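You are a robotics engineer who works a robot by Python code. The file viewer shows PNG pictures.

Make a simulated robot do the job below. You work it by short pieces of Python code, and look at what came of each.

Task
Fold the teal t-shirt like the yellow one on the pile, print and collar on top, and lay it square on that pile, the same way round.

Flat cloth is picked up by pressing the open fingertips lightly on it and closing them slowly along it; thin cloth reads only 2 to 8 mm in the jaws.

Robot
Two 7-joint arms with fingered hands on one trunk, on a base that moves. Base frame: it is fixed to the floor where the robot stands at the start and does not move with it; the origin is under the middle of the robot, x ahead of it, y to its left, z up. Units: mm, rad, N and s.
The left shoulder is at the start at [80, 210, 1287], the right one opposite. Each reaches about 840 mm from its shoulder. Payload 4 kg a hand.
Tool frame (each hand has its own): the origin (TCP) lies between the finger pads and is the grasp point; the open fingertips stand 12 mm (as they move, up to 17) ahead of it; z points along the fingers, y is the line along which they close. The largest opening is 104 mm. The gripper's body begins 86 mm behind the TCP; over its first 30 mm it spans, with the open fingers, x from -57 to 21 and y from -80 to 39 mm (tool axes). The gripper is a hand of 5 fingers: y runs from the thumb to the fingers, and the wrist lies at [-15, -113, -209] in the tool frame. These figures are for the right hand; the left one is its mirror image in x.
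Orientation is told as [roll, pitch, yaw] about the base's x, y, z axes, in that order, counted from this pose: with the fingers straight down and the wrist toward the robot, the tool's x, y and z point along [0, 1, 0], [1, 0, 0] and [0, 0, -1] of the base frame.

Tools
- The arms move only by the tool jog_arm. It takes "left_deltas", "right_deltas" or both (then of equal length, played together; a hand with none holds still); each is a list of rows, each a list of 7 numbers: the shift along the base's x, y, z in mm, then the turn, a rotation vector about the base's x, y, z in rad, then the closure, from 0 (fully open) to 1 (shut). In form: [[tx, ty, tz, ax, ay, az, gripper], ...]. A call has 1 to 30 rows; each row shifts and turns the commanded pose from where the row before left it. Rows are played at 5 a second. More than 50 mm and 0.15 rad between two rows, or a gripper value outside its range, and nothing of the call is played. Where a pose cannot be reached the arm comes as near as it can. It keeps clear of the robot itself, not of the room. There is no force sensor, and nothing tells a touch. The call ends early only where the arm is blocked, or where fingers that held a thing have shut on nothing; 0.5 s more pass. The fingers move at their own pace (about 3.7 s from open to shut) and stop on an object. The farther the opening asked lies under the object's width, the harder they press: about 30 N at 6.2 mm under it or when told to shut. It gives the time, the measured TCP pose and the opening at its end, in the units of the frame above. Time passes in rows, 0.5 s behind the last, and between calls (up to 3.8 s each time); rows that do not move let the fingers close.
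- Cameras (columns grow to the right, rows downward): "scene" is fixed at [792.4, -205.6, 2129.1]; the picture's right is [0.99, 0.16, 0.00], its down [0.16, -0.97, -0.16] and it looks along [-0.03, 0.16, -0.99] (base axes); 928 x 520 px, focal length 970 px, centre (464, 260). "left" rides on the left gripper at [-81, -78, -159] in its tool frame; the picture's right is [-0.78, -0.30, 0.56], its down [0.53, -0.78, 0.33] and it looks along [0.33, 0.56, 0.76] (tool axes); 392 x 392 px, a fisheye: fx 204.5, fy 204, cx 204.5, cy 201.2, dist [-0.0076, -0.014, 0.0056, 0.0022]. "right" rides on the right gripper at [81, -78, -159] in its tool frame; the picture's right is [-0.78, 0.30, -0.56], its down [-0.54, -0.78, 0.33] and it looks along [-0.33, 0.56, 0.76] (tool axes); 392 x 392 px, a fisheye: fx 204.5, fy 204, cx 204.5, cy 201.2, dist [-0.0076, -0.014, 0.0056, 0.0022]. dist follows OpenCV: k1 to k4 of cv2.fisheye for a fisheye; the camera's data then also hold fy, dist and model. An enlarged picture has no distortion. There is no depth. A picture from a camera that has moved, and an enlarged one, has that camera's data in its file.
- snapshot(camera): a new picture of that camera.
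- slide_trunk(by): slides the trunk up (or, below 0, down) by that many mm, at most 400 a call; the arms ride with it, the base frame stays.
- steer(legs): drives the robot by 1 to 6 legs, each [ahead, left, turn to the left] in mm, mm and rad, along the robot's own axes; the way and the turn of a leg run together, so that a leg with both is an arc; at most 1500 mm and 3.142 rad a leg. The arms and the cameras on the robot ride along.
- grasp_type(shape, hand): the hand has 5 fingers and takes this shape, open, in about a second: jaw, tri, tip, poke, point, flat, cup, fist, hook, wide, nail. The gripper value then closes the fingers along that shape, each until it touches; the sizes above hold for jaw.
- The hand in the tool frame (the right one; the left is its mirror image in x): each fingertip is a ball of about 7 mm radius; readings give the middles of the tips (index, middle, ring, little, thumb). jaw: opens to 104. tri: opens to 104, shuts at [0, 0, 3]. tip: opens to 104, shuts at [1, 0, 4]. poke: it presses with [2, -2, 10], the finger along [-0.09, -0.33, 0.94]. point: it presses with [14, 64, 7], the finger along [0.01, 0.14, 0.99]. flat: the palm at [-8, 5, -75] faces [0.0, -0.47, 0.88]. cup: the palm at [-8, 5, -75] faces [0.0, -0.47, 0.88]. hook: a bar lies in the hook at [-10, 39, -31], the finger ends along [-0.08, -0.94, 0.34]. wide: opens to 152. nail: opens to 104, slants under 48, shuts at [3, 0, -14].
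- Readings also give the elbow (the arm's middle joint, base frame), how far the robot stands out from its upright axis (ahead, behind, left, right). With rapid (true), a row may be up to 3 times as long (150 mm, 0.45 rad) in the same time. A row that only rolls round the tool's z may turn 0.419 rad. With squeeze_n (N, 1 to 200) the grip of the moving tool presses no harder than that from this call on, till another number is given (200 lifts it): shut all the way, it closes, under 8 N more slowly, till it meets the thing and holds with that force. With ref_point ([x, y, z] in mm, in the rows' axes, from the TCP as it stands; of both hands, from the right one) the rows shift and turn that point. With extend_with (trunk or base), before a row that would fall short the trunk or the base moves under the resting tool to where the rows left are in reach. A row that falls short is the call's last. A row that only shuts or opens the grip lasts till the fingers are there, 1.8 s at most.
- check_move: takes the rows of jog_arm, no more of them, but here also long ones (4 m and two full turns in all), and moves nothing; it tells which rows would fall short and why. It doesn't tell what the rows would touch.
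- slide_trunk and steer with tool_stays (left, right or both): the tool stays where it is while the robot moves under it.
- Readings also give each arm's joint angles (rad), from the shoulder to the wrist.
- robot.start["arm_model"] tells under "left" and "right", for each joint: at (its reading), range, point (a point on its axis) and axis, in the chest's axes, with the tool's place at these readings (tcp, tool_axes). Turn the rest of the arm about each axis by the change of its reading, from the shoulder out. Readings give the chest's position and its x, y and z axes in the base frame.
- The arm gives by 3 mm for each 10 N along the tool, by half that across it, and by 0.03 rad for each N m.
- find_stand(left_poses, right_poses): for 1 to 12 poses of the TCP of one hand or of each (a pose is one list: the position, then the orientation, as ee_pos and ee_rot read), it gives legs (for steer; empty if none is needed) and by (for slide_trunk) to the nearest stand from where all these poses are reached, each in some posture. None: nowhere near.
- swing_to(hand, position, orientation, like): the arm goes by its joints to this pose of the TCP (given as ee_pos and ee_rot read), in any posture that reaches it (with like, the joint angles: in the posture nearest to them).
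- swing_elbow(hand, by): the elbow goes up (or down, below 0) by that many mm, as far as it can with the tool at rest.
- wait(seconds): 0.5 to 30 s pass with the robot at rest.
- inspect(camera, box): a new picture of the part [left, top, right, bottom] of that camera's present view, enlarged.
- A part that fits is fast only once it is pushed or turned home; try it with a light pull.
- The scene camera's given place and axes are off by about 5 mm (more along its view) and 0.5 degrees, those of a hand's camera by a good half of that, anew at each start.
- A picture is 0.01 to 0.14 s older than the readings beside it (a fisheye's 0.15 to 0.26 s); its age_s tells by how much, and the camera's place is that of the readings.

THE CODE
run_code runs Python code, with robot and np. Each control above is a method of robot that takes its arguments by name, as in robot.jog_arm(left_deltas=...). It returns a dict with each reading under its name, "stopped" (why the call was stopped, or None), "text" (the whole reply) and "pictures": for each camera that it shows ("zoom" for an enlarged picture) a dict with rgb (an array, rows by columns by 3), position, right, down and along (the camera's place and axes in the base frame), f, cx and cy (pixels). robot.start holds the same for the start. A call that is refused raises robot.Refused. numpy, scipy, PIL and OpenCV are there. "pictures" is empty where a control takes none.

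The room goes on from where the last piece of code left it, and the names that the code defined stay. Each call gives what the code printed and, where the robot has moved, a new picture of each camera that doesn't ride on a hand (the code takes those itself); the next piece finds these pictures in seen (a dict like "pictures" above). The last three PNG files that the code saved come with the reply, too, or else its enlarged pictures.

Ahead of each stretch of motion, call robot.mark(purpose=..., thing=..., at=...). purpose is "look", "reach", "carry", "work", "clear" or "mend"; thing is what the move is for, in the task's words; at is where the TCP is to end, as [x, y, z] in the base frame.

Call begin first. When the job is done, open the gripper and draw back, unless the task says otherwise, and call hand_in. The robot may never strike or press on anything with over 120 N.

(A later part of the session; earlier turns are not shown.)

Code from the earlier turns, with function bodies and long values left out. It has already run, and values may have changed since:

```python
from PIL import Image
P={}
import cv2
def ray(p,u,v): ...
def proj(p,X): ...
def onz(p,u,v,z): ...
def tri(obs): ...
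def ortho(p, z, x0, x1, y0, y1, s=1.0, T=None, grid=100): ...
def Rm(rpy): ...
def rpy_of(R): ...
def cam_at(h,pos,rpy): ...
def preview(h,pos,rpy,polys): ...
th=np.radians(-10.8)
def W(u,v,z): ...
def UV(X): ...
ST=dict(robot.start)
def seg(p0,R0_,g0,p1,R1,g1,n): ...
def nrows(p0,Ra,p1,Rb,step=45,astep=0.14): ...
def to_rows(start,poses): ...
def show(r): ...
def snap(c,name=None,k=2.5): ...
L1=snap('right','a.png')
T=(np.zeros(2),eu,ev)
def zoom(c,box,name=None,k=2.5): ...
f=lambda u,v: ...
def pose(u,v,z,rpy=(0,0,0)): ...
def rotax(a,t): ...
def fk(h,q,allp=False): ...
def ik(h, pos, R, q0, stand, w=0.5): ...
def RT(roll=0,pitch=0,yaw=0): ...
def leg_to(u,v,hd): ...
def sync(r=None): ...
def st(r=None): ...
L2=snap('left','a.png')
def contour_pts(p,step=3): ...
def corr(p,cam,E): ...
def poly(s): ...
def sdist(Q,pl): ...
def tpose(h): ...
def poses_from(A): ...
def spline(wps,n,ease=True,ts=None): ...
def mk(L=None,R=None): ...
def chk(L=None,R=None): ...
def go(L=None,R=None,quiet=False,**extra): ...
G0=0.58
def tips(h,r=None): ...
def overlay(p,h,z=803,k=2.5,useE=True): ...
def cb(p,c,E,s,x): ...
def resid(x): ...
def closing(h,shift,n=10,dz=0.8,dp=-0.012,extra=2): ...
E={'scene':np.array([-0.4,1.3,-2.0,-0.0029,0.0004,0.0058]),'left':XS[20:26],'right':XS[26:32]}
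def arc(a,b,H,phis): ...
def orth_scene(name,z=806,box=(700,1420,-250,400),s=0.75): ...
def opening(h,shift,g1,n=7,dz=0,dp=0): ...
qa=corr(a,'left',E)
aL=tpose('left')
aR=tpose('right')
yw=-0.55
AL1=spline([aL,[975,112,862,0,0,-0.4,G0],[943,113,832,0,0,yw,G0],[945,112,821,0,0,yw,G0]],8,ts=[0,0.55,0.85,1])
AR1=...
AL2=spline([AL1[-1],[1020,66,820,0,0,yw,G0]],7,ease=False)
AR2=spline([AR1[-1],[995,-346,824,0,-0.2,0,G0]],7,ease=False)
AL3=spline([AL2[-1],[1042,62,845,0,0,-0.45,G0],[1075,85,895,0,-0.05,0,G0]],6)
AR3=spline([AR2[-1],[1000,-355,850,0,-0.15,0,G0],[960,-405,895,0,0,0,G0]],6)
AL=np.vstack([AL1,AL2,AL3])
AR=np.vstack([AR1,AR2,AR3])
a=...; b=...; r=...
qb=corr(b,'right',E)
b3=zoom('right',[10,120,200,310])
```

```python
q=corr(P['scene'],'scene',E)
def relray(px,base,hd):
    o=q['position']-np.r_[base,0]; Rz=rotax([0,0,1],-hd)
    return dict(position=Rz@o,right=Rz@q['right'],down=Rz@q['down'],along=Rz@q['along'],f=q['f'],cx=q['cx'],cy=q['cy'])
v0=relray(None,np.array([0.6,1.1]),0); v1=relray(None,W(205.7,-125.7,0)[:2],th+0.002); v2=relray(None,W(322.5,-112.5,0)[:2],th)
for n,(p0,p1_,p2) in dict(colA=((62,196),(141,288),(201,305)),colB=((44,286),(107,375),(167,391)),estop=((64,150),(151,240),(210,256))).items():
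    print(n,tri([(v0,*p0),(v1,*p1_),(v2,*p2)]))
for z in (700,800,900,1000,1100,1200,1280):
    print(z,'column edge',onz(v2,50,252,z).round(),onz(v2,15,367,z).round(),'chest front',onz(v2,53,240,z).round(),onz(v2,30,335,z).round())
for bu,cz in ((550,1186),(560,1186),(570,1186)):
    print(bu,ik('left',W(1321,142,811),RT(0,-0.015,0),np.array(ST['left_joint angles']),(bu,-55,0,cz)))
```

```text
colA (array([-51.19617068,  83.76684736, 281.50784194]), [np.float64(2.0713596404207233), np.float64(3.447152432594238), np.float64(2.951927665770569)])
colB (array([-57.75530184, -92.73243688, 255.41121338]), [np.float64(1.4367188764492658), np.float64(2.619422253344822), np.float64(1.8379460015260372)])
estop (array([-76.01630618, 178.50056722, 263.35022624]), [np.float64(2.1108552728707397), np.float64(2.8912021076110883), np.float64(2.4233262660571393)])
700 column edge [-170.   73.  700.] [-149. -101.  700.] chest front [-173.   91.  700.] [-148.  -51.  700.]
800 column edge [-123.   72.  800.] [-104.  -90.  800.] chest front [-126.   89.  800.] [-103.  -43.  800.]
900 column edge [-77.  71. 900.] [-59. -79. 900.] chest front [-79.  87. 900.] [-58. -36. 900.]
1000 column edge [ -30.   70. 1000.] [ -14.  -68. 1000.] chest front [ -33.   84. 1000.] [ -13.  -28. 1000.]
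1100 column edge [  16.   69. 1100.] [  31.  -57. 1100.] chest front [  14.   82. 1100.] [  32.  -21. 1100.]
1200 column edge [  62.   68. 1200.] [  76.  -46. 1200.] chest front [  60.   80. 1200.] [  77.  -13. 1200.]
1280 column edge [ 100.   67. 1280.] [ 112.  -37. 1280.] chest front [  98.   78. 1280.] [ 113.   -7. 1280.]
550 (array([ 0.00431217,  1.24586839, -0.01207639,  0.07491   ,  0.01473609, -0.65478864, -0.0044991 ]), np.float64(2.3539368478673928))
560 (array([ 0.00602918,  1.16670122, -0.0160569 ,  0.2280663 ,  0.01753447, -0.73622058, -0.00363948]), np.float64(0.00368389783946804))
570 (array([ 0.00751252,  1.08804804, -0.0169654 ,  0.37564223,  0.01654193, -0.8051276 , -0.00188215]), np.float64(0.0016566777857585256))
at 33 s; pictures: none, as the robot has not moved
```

```python
def line2d(obs):
    A=np.zeros((2,2));bb=np.zeros(2)
    for p,uv in obs:
        d=ray(p,*uv); d2=np.array([UV(d)[0],d[2]]); d2/=np.linalg.norm(d2); o=np.array([UV(p['position'])[0],p['position'][2]])
        M=np.eye(2)-np.outer(d2,d2); A+=M; bb+=M@o
    return np.linalg.solve(A,bb)
Lnow=snap('left','a.png')
print('rail lower edge',line2d([(P['left'],f(450,122)),(L2,f(400,210))]),line2d([(P['left'],f(450,122)),(L2,f(400,210)),(L1,f(400,93))]))
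```

```text
rail lower edge [1476.0086115   946.47860462] [1341.35933744  987.17068335]
at 33 s; pictures: a.png
```

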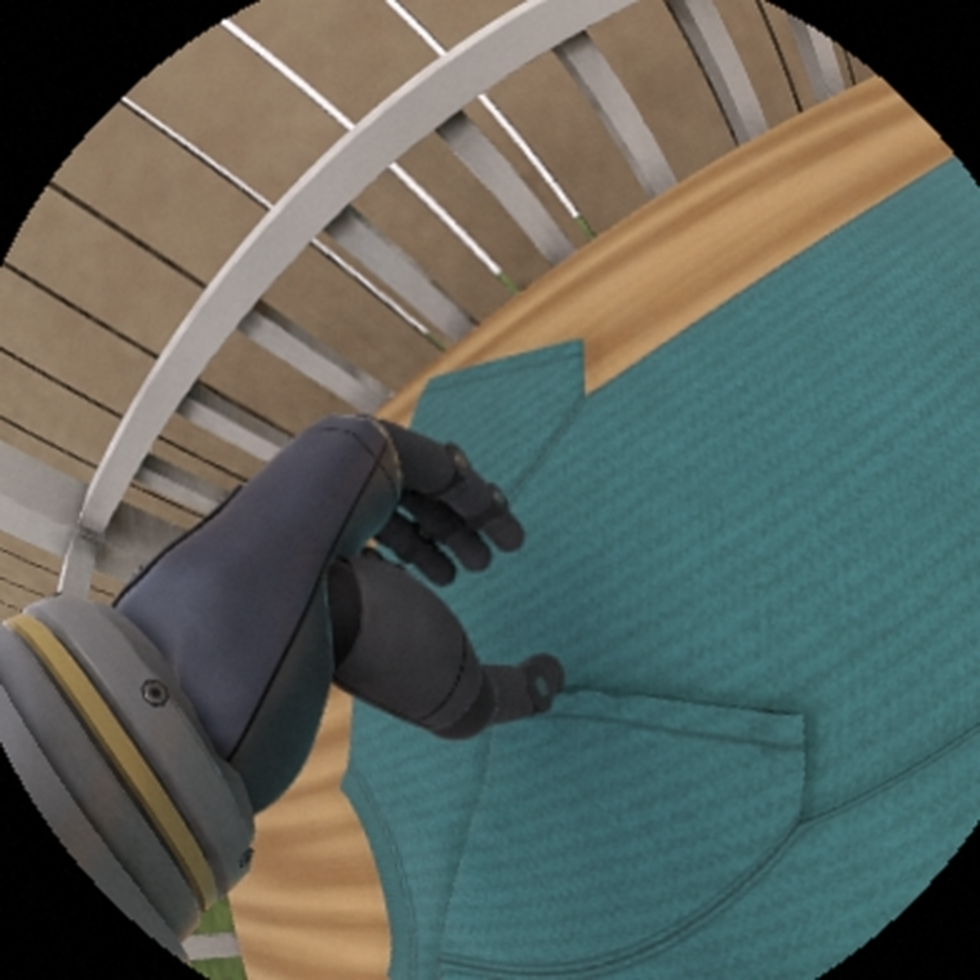

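```python
def drawline(p,uz,col,im,k=2.5):
    X=np.array([W(uz[0],v,uz[1]) for v in np.linspace(-900,700,60)])
    cv2.polylines(im,[((proj(p,X)+.5)*k).astype(np.int32)],False,col,1)
for obs in ([(P['left'],f(450,122)),(Lnow,f(320,228))],[(L2,f(400,210)),(Lnow,f(320,228))]): print(line2d(obs))
uz=line2d([(P['left'],f(450,122)),(L2,f(400,210)),(Lnow,f(320,228))]); print(uz)
ims=[]
for p in (P['left'],L2,Lnow):
    im=np.array(Image.fromarray(p['rgb']).resize((980,980),Image.LANCZOS)); drawline(p,uz,(255,0,0),im); ims.append(im[:500,100:650])
Image.fromarray(np.hstack(ims)).save('a.png')
```

```text
[1396.60071319  968.26652071]
[1437.59888376  959.91480566]
[1437.53544422  958.9633423 ]
at 33 s; pictures: a.png
```

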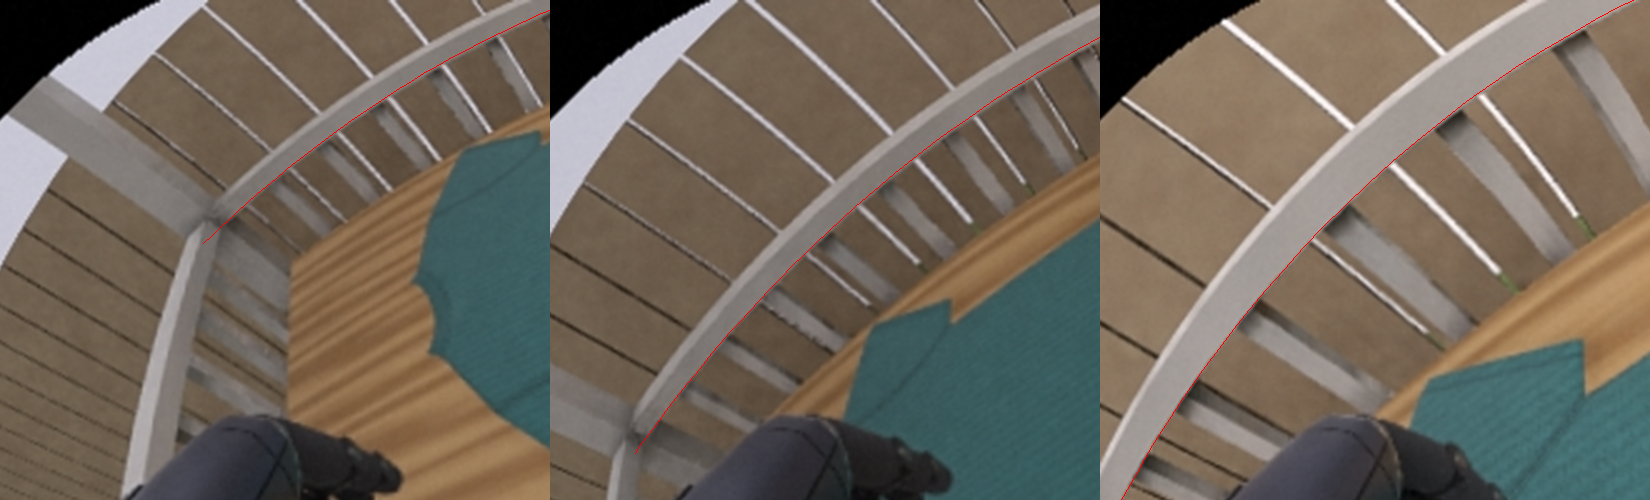

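```python
robot.mark(purpose="reach",thing="the teal t-shirt's far sleeve and hem corner",at=W(1321,142,895).tolist())
r=robot.steer(legs=[leg_to(569,-57,0)]); sync(r); st()
a=zoom('left',[150,150,320,320],'a.png'); b=zoom('right',[80,150,250,320],'b.png')
```

```text
stopped None clock 36.0
left uvz [1322.2  140.4] 895.5 rpy [-0.    -0.049  0.   ] gap 43.4 elbow [904. 154.] 1025.9 q [0.016, 1.077, -0.016, 0.682, 0.017, -1.061, -0.003]
    tips [[-5.7, 29.3, 4.3], [10.5, 28.9, 4.3], [27.6, 29.9, 0.2], [42.9, 31.8, -11.5], [-0.3, -29.5, 3.0]]
right uvz [1205.9 -349.8] 895.8 rpy [-0.002  0.002 -0.006] gap 42.2 elbow [ 888. -148.] 1049.0 q [-0.4, 1.119, 1.23, 1.281, -0.586, -1.262, -0.789]
    tips [[5.5, 28.8, 4.3], [-10.8, 29.3, 3.9], [-27.9, 28.7, -0.6], [-43.8, 31.3, -11.6], [-0.2, -29.2, 3.4]]
base uv [568.5 -58.9] hd -0.003 chest z 1185.8 out [820.0, 270.0, 280.0, 350.0]
at 36 s; pictures: scene, a.png, b.png
```

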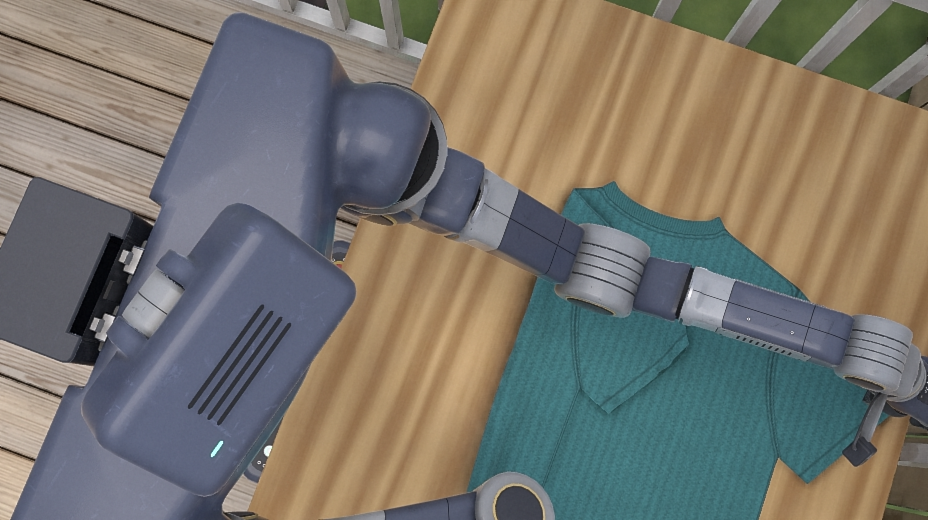

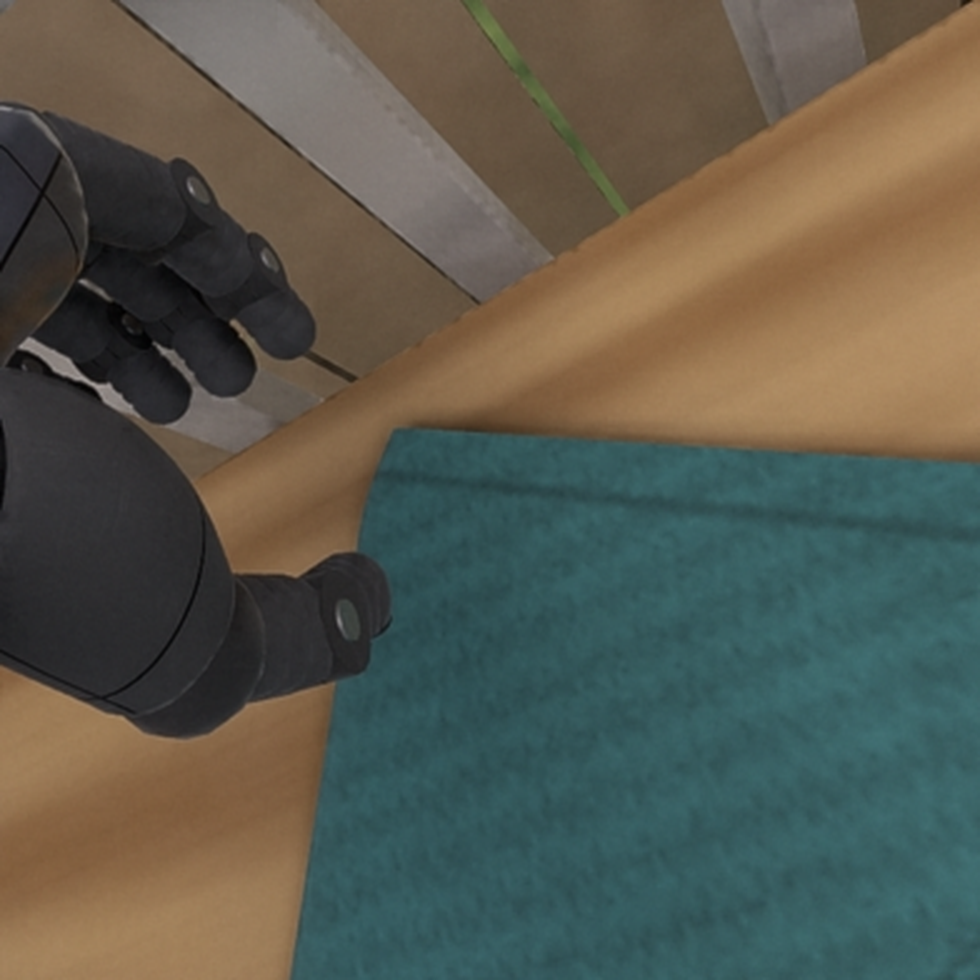

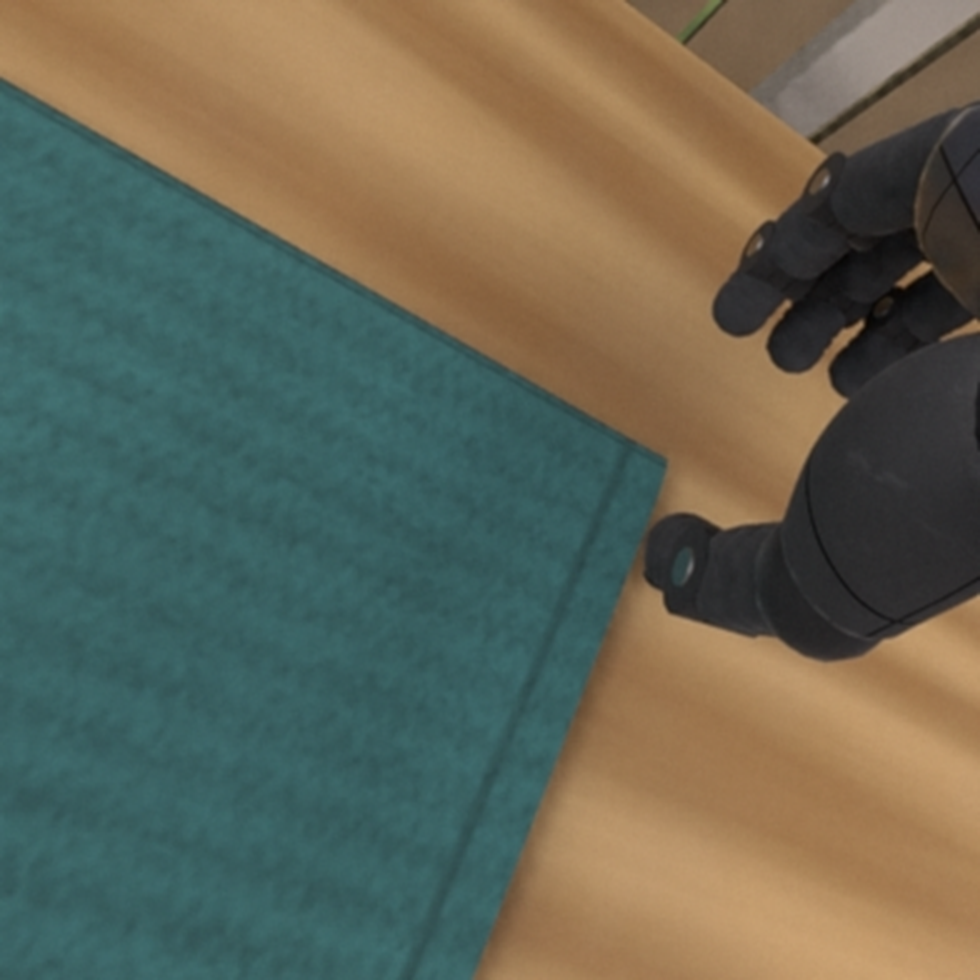

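```python
qa=corr(a,'left',E); qb=corr(b,'right',E)
for n,p in dict(A=(393,429),cuff=(900,459),top=(300,900),top2=(358,550)).items(): print(n,UV(onz(qa,*f(*p),804)).round(1))
for n,p in dict(C=(668,463),side=(100,137),hem=(500,920)).items(): print(n,UV(onz(qb,*f(*p),804)).round(1))
Image.fromarray(overlay(a,'left')).save('a.png'); Image.fromarray(overlay(b,'right')).save('b.png')
```

```text
A [1361.   154.1]
cuff [1292.6   44.1]
top [1256.8  227.1]
top2 [1332.9  178.3]
C [1227.6 -378.7]
side [1227.7 -199.7]
hem [1103.9 -380.6]
at 36 s; pictures: a.png, b.png
```

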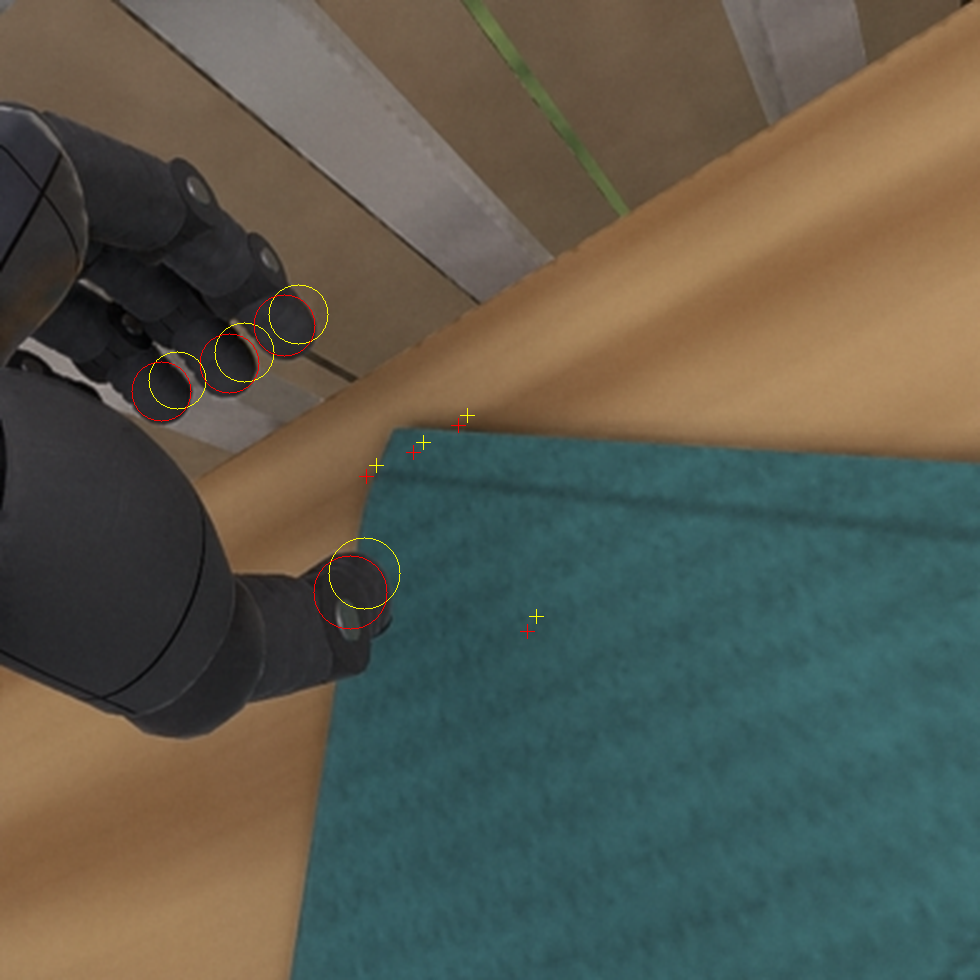

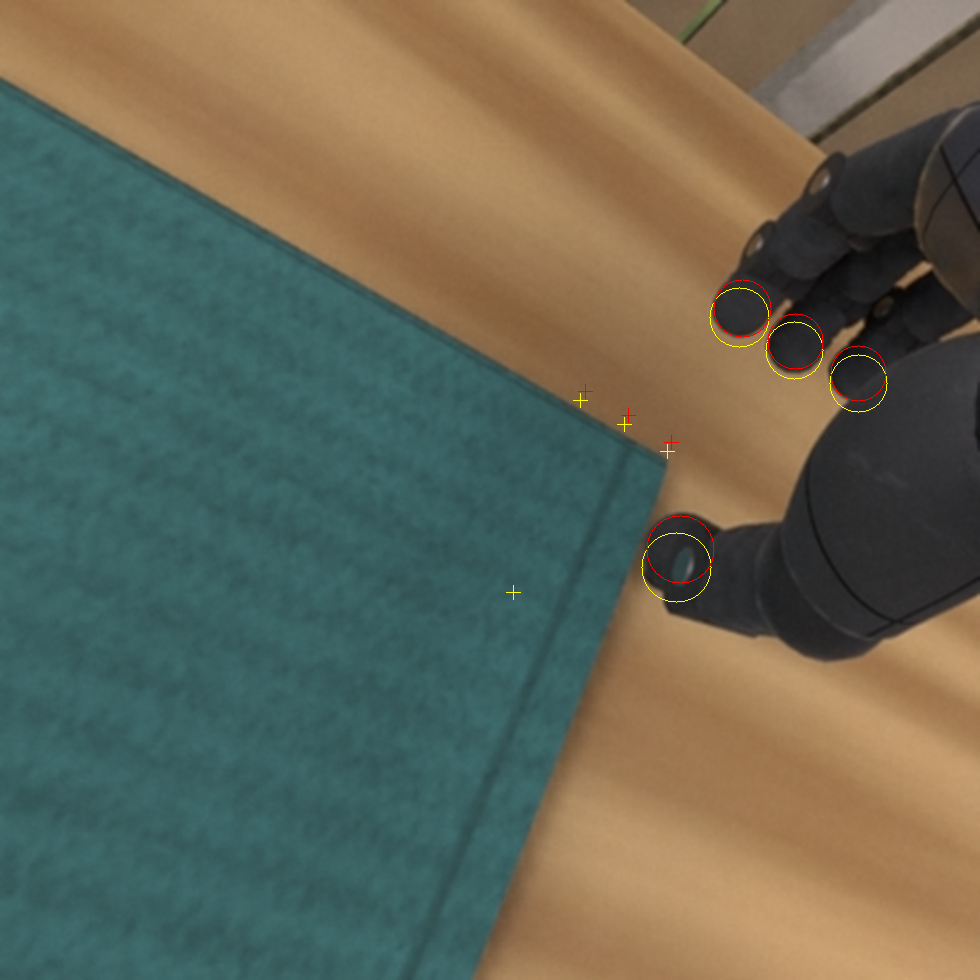

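```python
G1=0.64
aL=tpose('left'); aR=tpose('right')
AL=spline([aL,[1323,145,835,0,-0.03,0,G1],[1323,145,810.5,0,-0.025,0,G1]],7,ts=[0,0.6,1]); AR=spline([aR,[1197,-353,835,0,-0.02,0,G1],[1197,-353,810,0,-0.025,0,G1]],7,ts=[0,0.6,1])
AL[:,6]=AR[:,6]=G1
robot.mark(purpose="reach",thing="the teal t-shirt's far sleeve and hem corner",at=W(1323,145,811).tolist())
r=chk(AL,AR)
if 'every row is in reach' in r['text']:
    r=go(AL,AR); a=zoom('left',[150,170,300,320],'a.png'); b=zoom('right',[100,170,250,320],'b.png')
```

```text
left_deltas 7 max step 17.1 0.005
right_deltas 7 max step 17.4 0.007
every row is in reach
left fingertips at the last pose, as now bent (base frame): [[1354.0, -117.0, 807.0], [1357.0, -100.0, 807.0], [1362.0, -84.0, 811.0], [1365.0, -69.0, 823.0], [1297.0, -100.0, 807.0]]
right fingertips at the last pose, as now bent (base frame): [[1139.0, -570.0, 807.0], [1136.0, -587.0, 807.0], [1133.0, -604.0, 811.0], [1132.0, -619.0, 823.0], [1081.0, -566.0, 806.0]]
stopped None clock 37.9
left uvz [1323.   145.2] 813.7 rpy [-0.003 -0.026 -0.001] gap 37.8 elbow [902. 156.] 1022.0 q [0.023, 1.063, -0.012, 0.44, 0.026, -0.827, -0.021]
    tips [[-5.9, 26.2, 4.0], [11.4, 25.8, 4.4], [29.2, 27.4, 0.5], [42.9, 28.8, -12.4], [-0.2, -25.7, 3.0]]
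right uvz [1197.2 -353.2] 813.3 rpy [ 0.004 -0.026  0.   ] gap 39.1 elbow [ 865. -156.] 1010.0 q [-0.407, 0.963, 1.321, 1.218, -0.424, -1.086, -0.862]
    tips [[6.4, 26.4, 4.6], [-10.7, 26.2, 3.8], [-28.1, 26.0, 0.4], [-43.2, 28.9, -12.0], [-0.7, -26.5, 2.9]]
base uv [568.5 -58.9] hd -0.003 chest z 1185.7 out [820.0, 270.0, 280.0, 360.0]
left meas-cmd [0.  0.2] 3.2
right meas-cmd [ 0.2 -0.2] 3.3
at 38 s; pictures: scene, a.png, b.png
```

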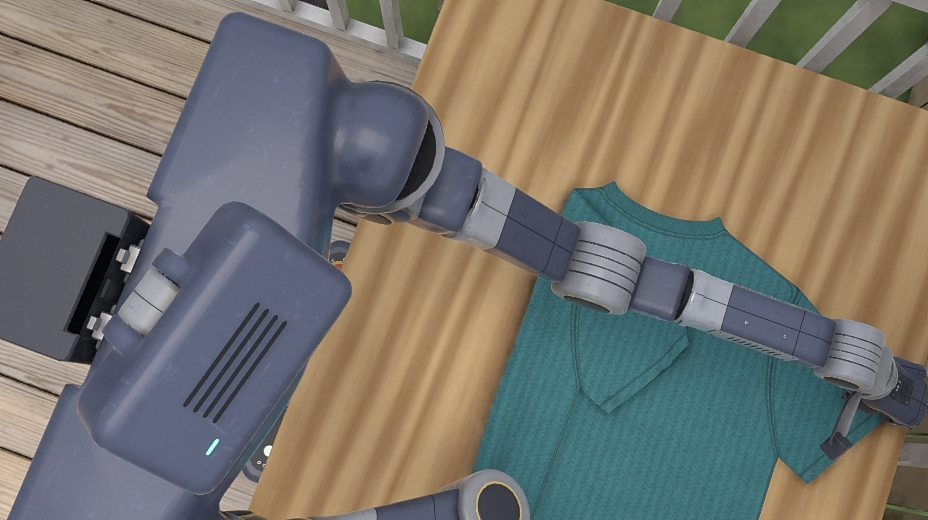

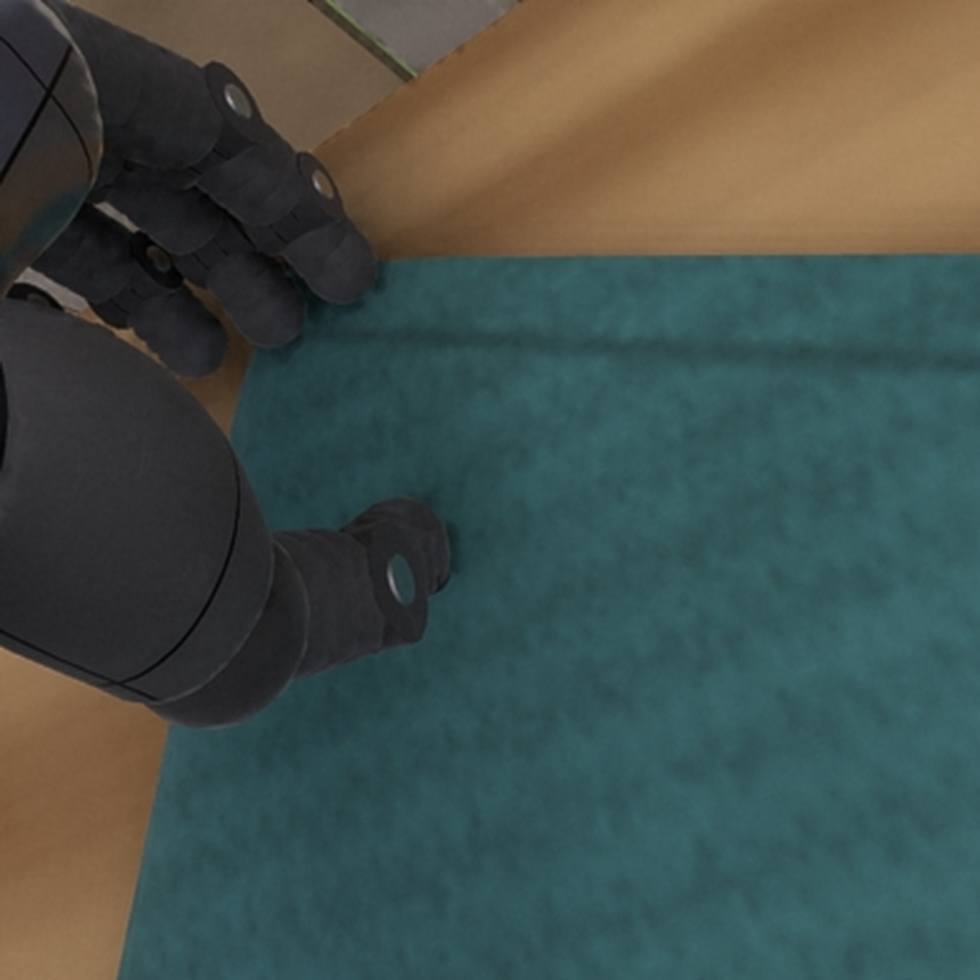

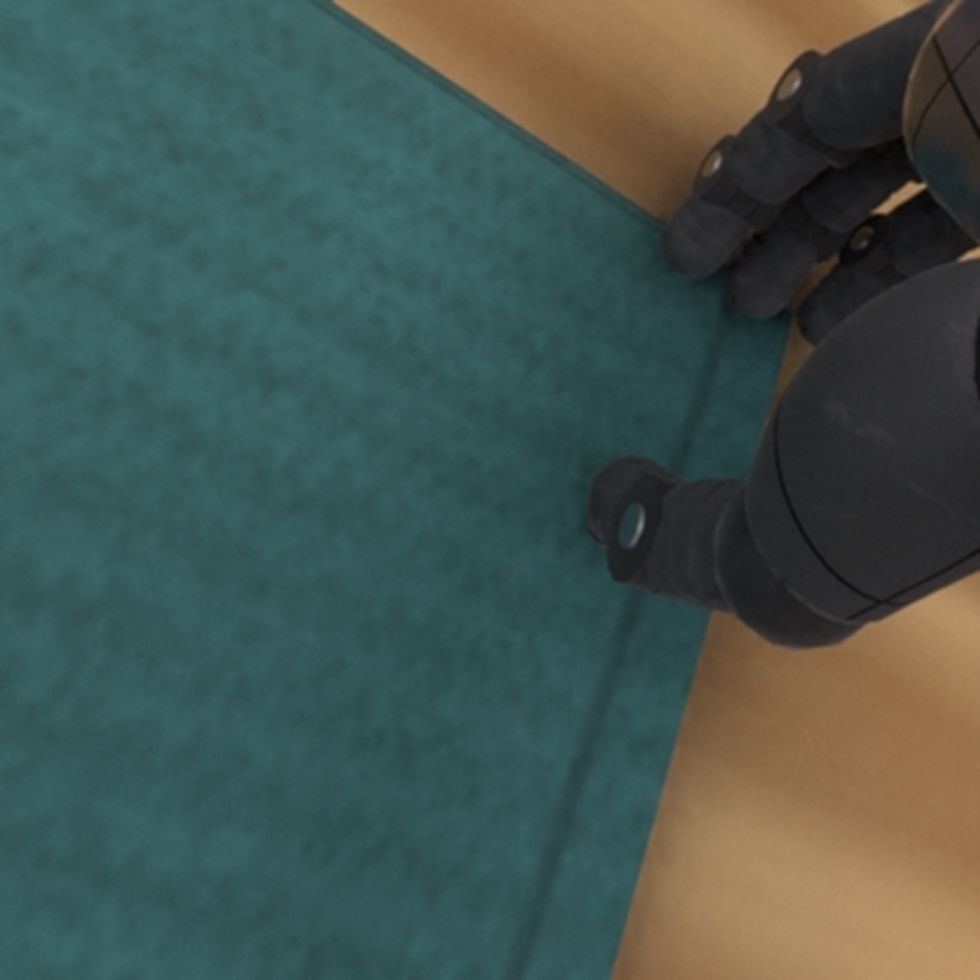

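```python
r=go(closing('left',(-19,0),n=9,dz=0.5,dp=0),closing('right',(-19,0),n=9,dz=0.5,dp=0),squeeze_n=10)
a=zoom('left',[150,170,300,320],'a.png'); b=zoom('right',[100,170,250,320],'b.png'); S=orth_scene('c.png')
```

```text
stopped None clock 40.6
left uvz [1304.1  144.8] 813.0 rpy [-0.003 -0.026 -0.001] gap 8.7 elbow [882. 156.] 996.0 q [0.024, 0.956, -0.012, 0.628, 0.026, -0.911, -0.019]
    tips [[-5.8, 10.2, 2.9], [10.7, 8.3, 2.1], [27.7, 5.9, -0.1], [43.7, 7.6, -11.8], [-1.2, -3.6, -0.4]]
right uvz [1177.7 -353. ] 812.1 rpy [ 0.002 -0.028  0.001] gap 10.2 elbow [ 852. -148.] 1001.0 q [-0.457, 0.922, 1.344, 1.312, -0.379, -1.126, -0.888]
    tips [[5.8, 11.3, 3.6], [-10.9, 11.1, 3.1], [-27.6, 7.1, 0.0], [-42.5, 9.0, -13.1], [1.2, -5.2, 1.1]]
base uv [568.6 -58.9] hd -0.003 chest z 1185.5 out [780.0, 270.0, 280.0, 360.0]
left meas-cmd [ 0.1 -0.2] 2.0
right meas-cmd [-0.3  0. ] 1.6
at 41 s; pictures: scene, a.png, b.png, c.png
```

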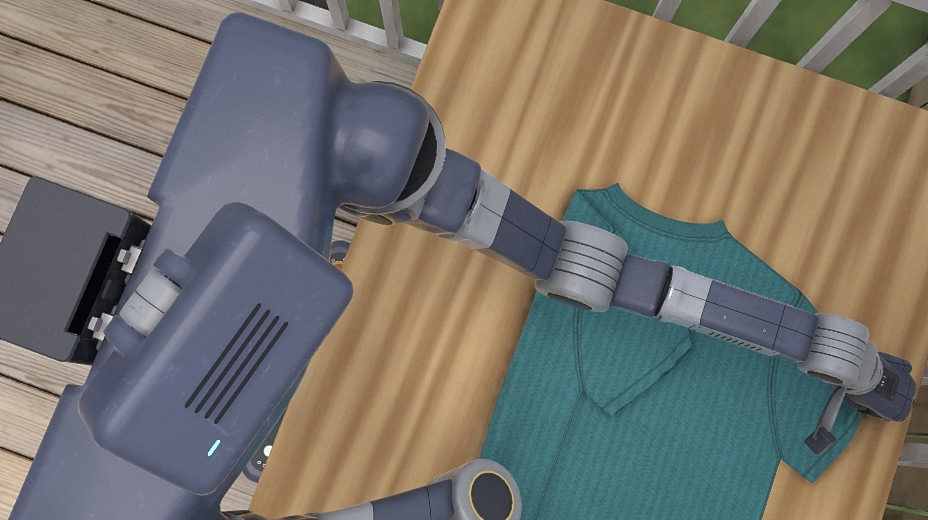

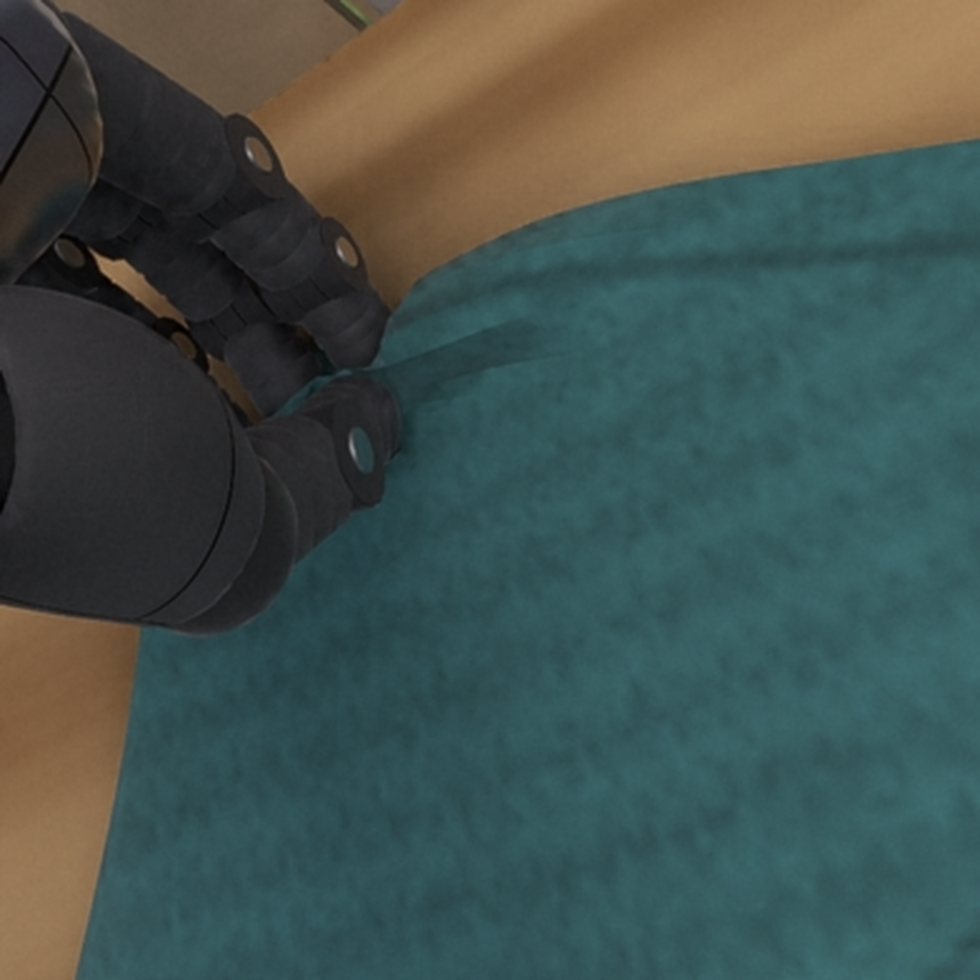

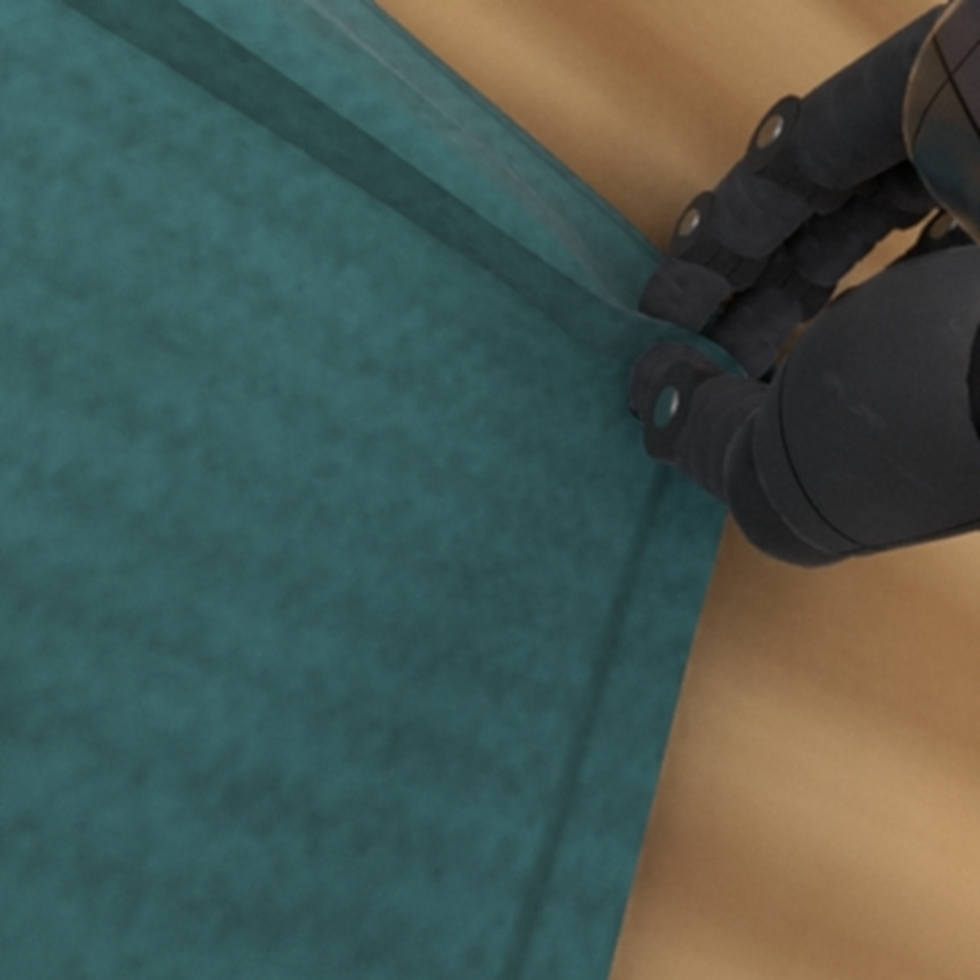

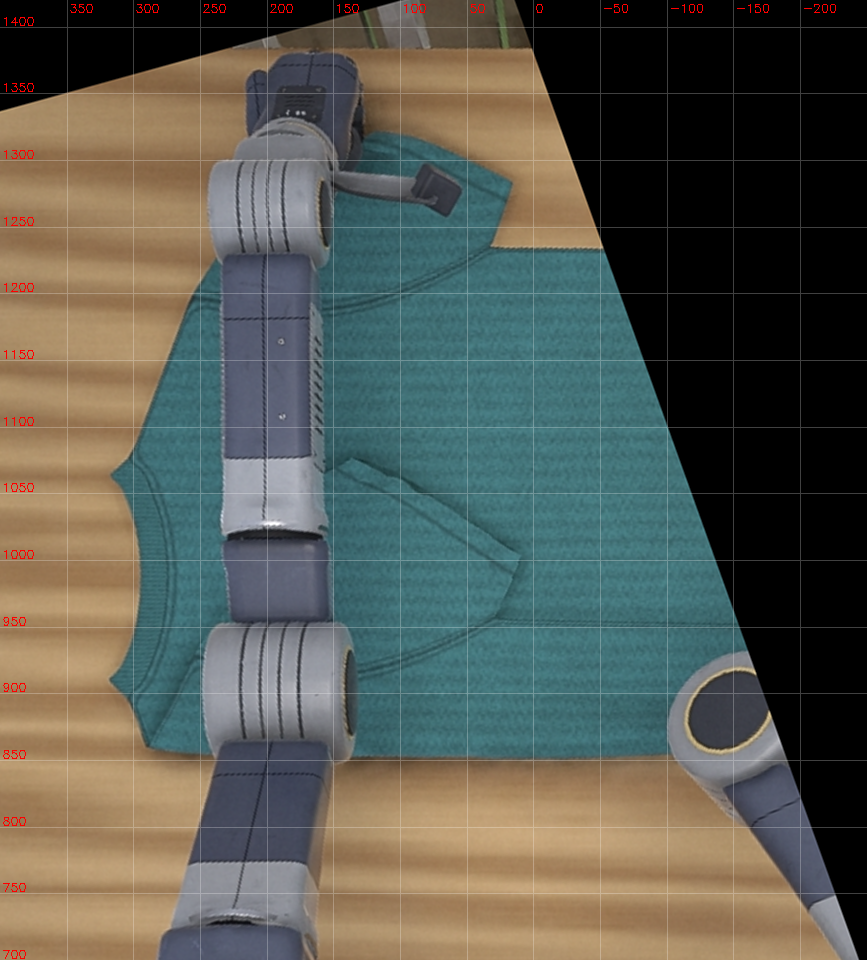

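```python
aL=tpose('left'); aR=tpose('right'); aL[2]=aR[2]=813
bL=np.array([962,145,831,0,0,0,1.]); bR=np.array([1085,-353,827,0,0,0,1.])
ph=np.pi/2*np.array([0.06,0.15,0.26,0.38,0.5,0.62,0.74,0.86,0.95,1.0])
AL=arc(aL,bL,135,ph); AR=arc(aR,bR,36,ph)
robot.mark(purpose="work",thing="the teal t-shirt: fold the far side in",at=W(*bL[:3]).tolist())
r=chk(AL,AR)
if 'every row is in reach' in r['text']:
    r=go(AL,AR); snap('left','a.png'); snap('right','b.png')
```

```text
left_deltas 10 max step 31.9 0.002
right_deltas 10 max step 8.8 0.002
every row is in reach
left fingertips at the last pose, as now bent (base frame): [[1149.0, -78.0, 954.0], [1150.0, -61.0, 955.0], [1151.0, -44.0, 957.0], [1156.0, -29.0, 969.0], [1136.0, -70.0, 957.0]]
right fingertips at the last pose, as now bent (base frame): [[1057.0, -555.0, 853.0], [1054.0, -571.0, 853.0], [1047.0, -586.0, 856.0], [1046.0, -603.0, 868.0], [1040.0, -557.0, 855.0]]
stopped None clock 43.1
left uvz [1131.9  144.7] 956.7 rpy [-0.    -0.016  0.003] gap 5.3 elbow [817. 156.] 937.0 q [0.035, 0.66, -0.012, 1.71, 0.017, -1.705, -0.009]
    tips [[-6.5, 10.5, 4.2], [10.9, 7.9, 2.7], [27.8, 4.2, -0.4], [42.7, 6.6, -11.8], [-0.3, -3.2, 1.4]]
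right uvz [1131.7 -352.3] 855.8 rpy [-0.    -0.016  0.001] gap 7.1 elbow [ 839. -130.] 1001.0 q [-0.552, 0.92, 1.354, 1.573, -0.391, -1.321, -0.913]
    tips [[5.2, 10.3, 3.2], [-10.2, 9.0, 4.3], [-26.6, 5.4, 0.1], [-42.7, 8.2, -11.8], [1.2, -5.2, 1.1]]
base uv [568.6 -58.9] hd -0.003 chest z 1185.9 out [610.0, 270.0, 280.0, 360.0]
left meas-cmd [-1.1 -0.3] -0.3
right meas-cmd [0.2 0.7] -0.2
at 44 s; pictures: scene, a.png, b.png
```

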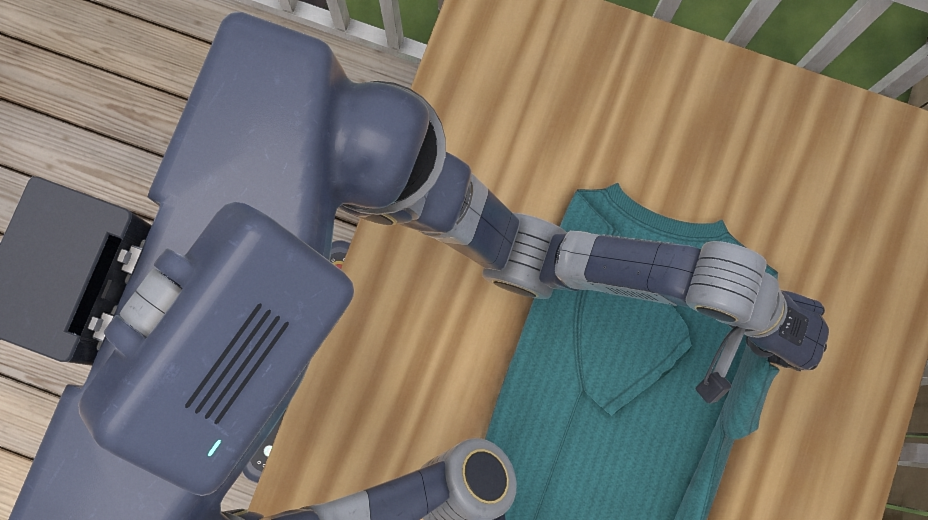

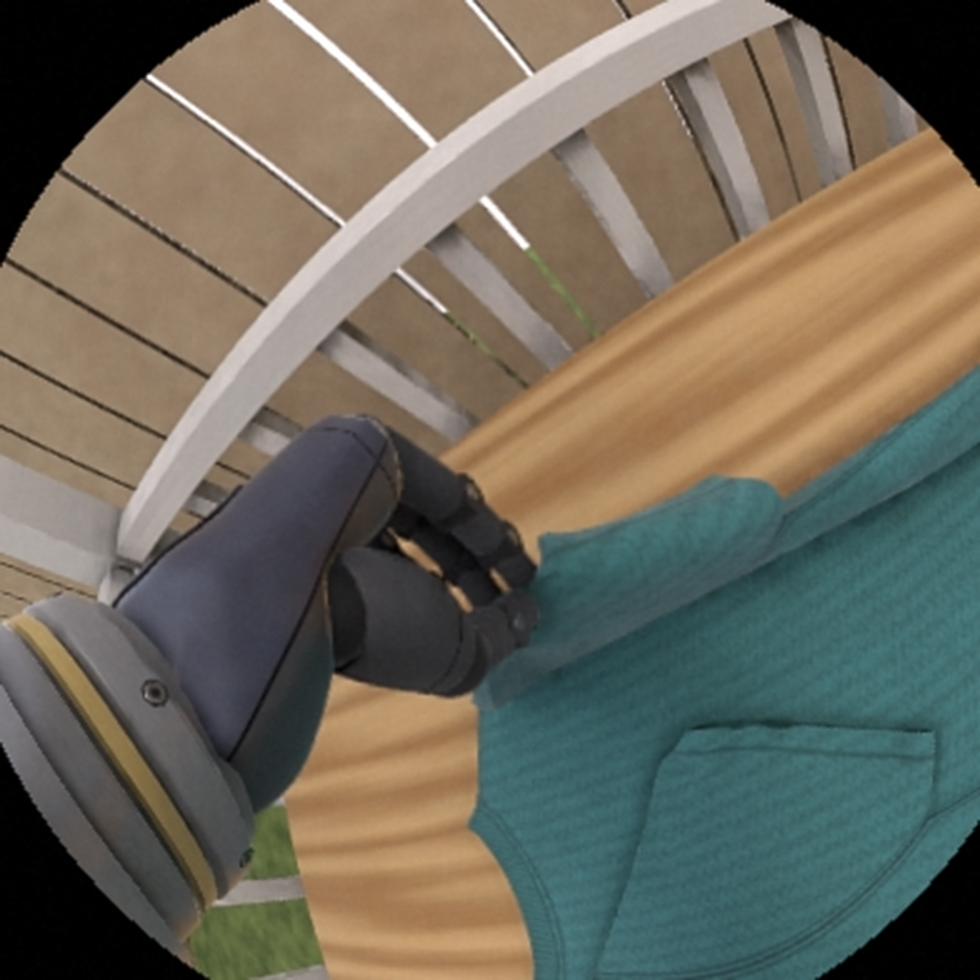

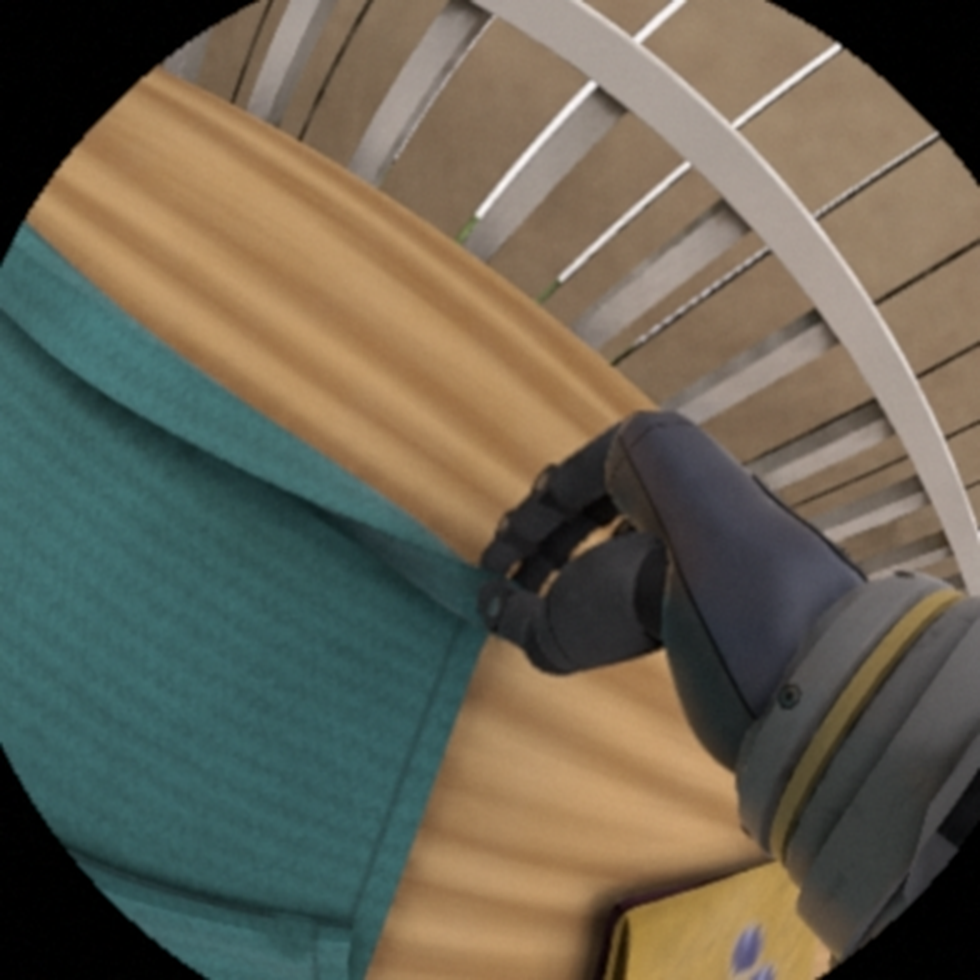

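```python
ph=np.pi/2*(1+np.array([0.07,0.18,0.3,0.42,0.54,0.66,0.78,0.88,0.96,1.0]))
AL=arc(aL,bL,135,ph); AR=arc(aR,bR,36,ph)
r=chk(AL,AR)
if 'every row is in reach' in r['text']:
    r=go(AL,AR); a=zoom('left',[150,100,370,320],'a.png'); b=zoom('right',[40,100,260,320],'b.png'); S=orth_scene('c.png',z=808)
```

```text
left_deltas 10 max step 31.0 0.002
right_deltas 10 max step 8.3 0.002
every row is in reach
left fingertips at the last pose, as now bent (base frame): [[981.0, -46.0, 827.0], [982.0, -29.0, 828.0], [981.0, -11.0, 831.0], [986.0, 3.0, 843.0], [968.0, -37.0, 830.0]]
right fingertips at the last pose, as now bent (base frame): [[1010.0, -546.0, 824.0], [1006.0, -561.0, 823.0], [999.0, -577.0, 827.0], [999.0, -594.0, 839.0], [994.0, -548.0, 826.0]]
stopped None clock 46.9
left uvz [961.7 144.8] 831.2 rpy [0.002 0.003 0.003] gap 5.3 elbow [587. 148.] 892.0 q [0.047, -0.143, -0.003, 2.169, 0.021, -1.384, -0.037]
    tips [[-6.5, 10.5, 4.2], [10.9, 7.9, 2.7], [27.8, 4.2, -0.4], [42.7, 6.6, -11.8], [-0.3, -3.2, 1.4]]
right uvz [1084.6 -353. ] 827.5 rpy [ 0.004 -0.004  0.   ] gap 7.1 elbow [ 807. -122.] 977.0 q [-0.658, 0.808, 1.477, 1.698, -0.288, -1.342, -0.962]
    tips [[5.2, 10.3, 3.2], [-10.2, 9.0, 4.3], [-26.6, 5.4, 0.1], [-42.7, 8.2, -11.8], [1.2, -5.2, 1.1]]
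base uv [568.6 -58.9] hd -0.003 chest z 1185.6 out [570.0, 270.0, 280.0, 360.0]
left meas-cmd [-0.3 -0.2] 0.2
right meas-cmd [-0.4 -0. ] 0.5
at 47 s; pictures: scene, a.png, b.png, c.png
```

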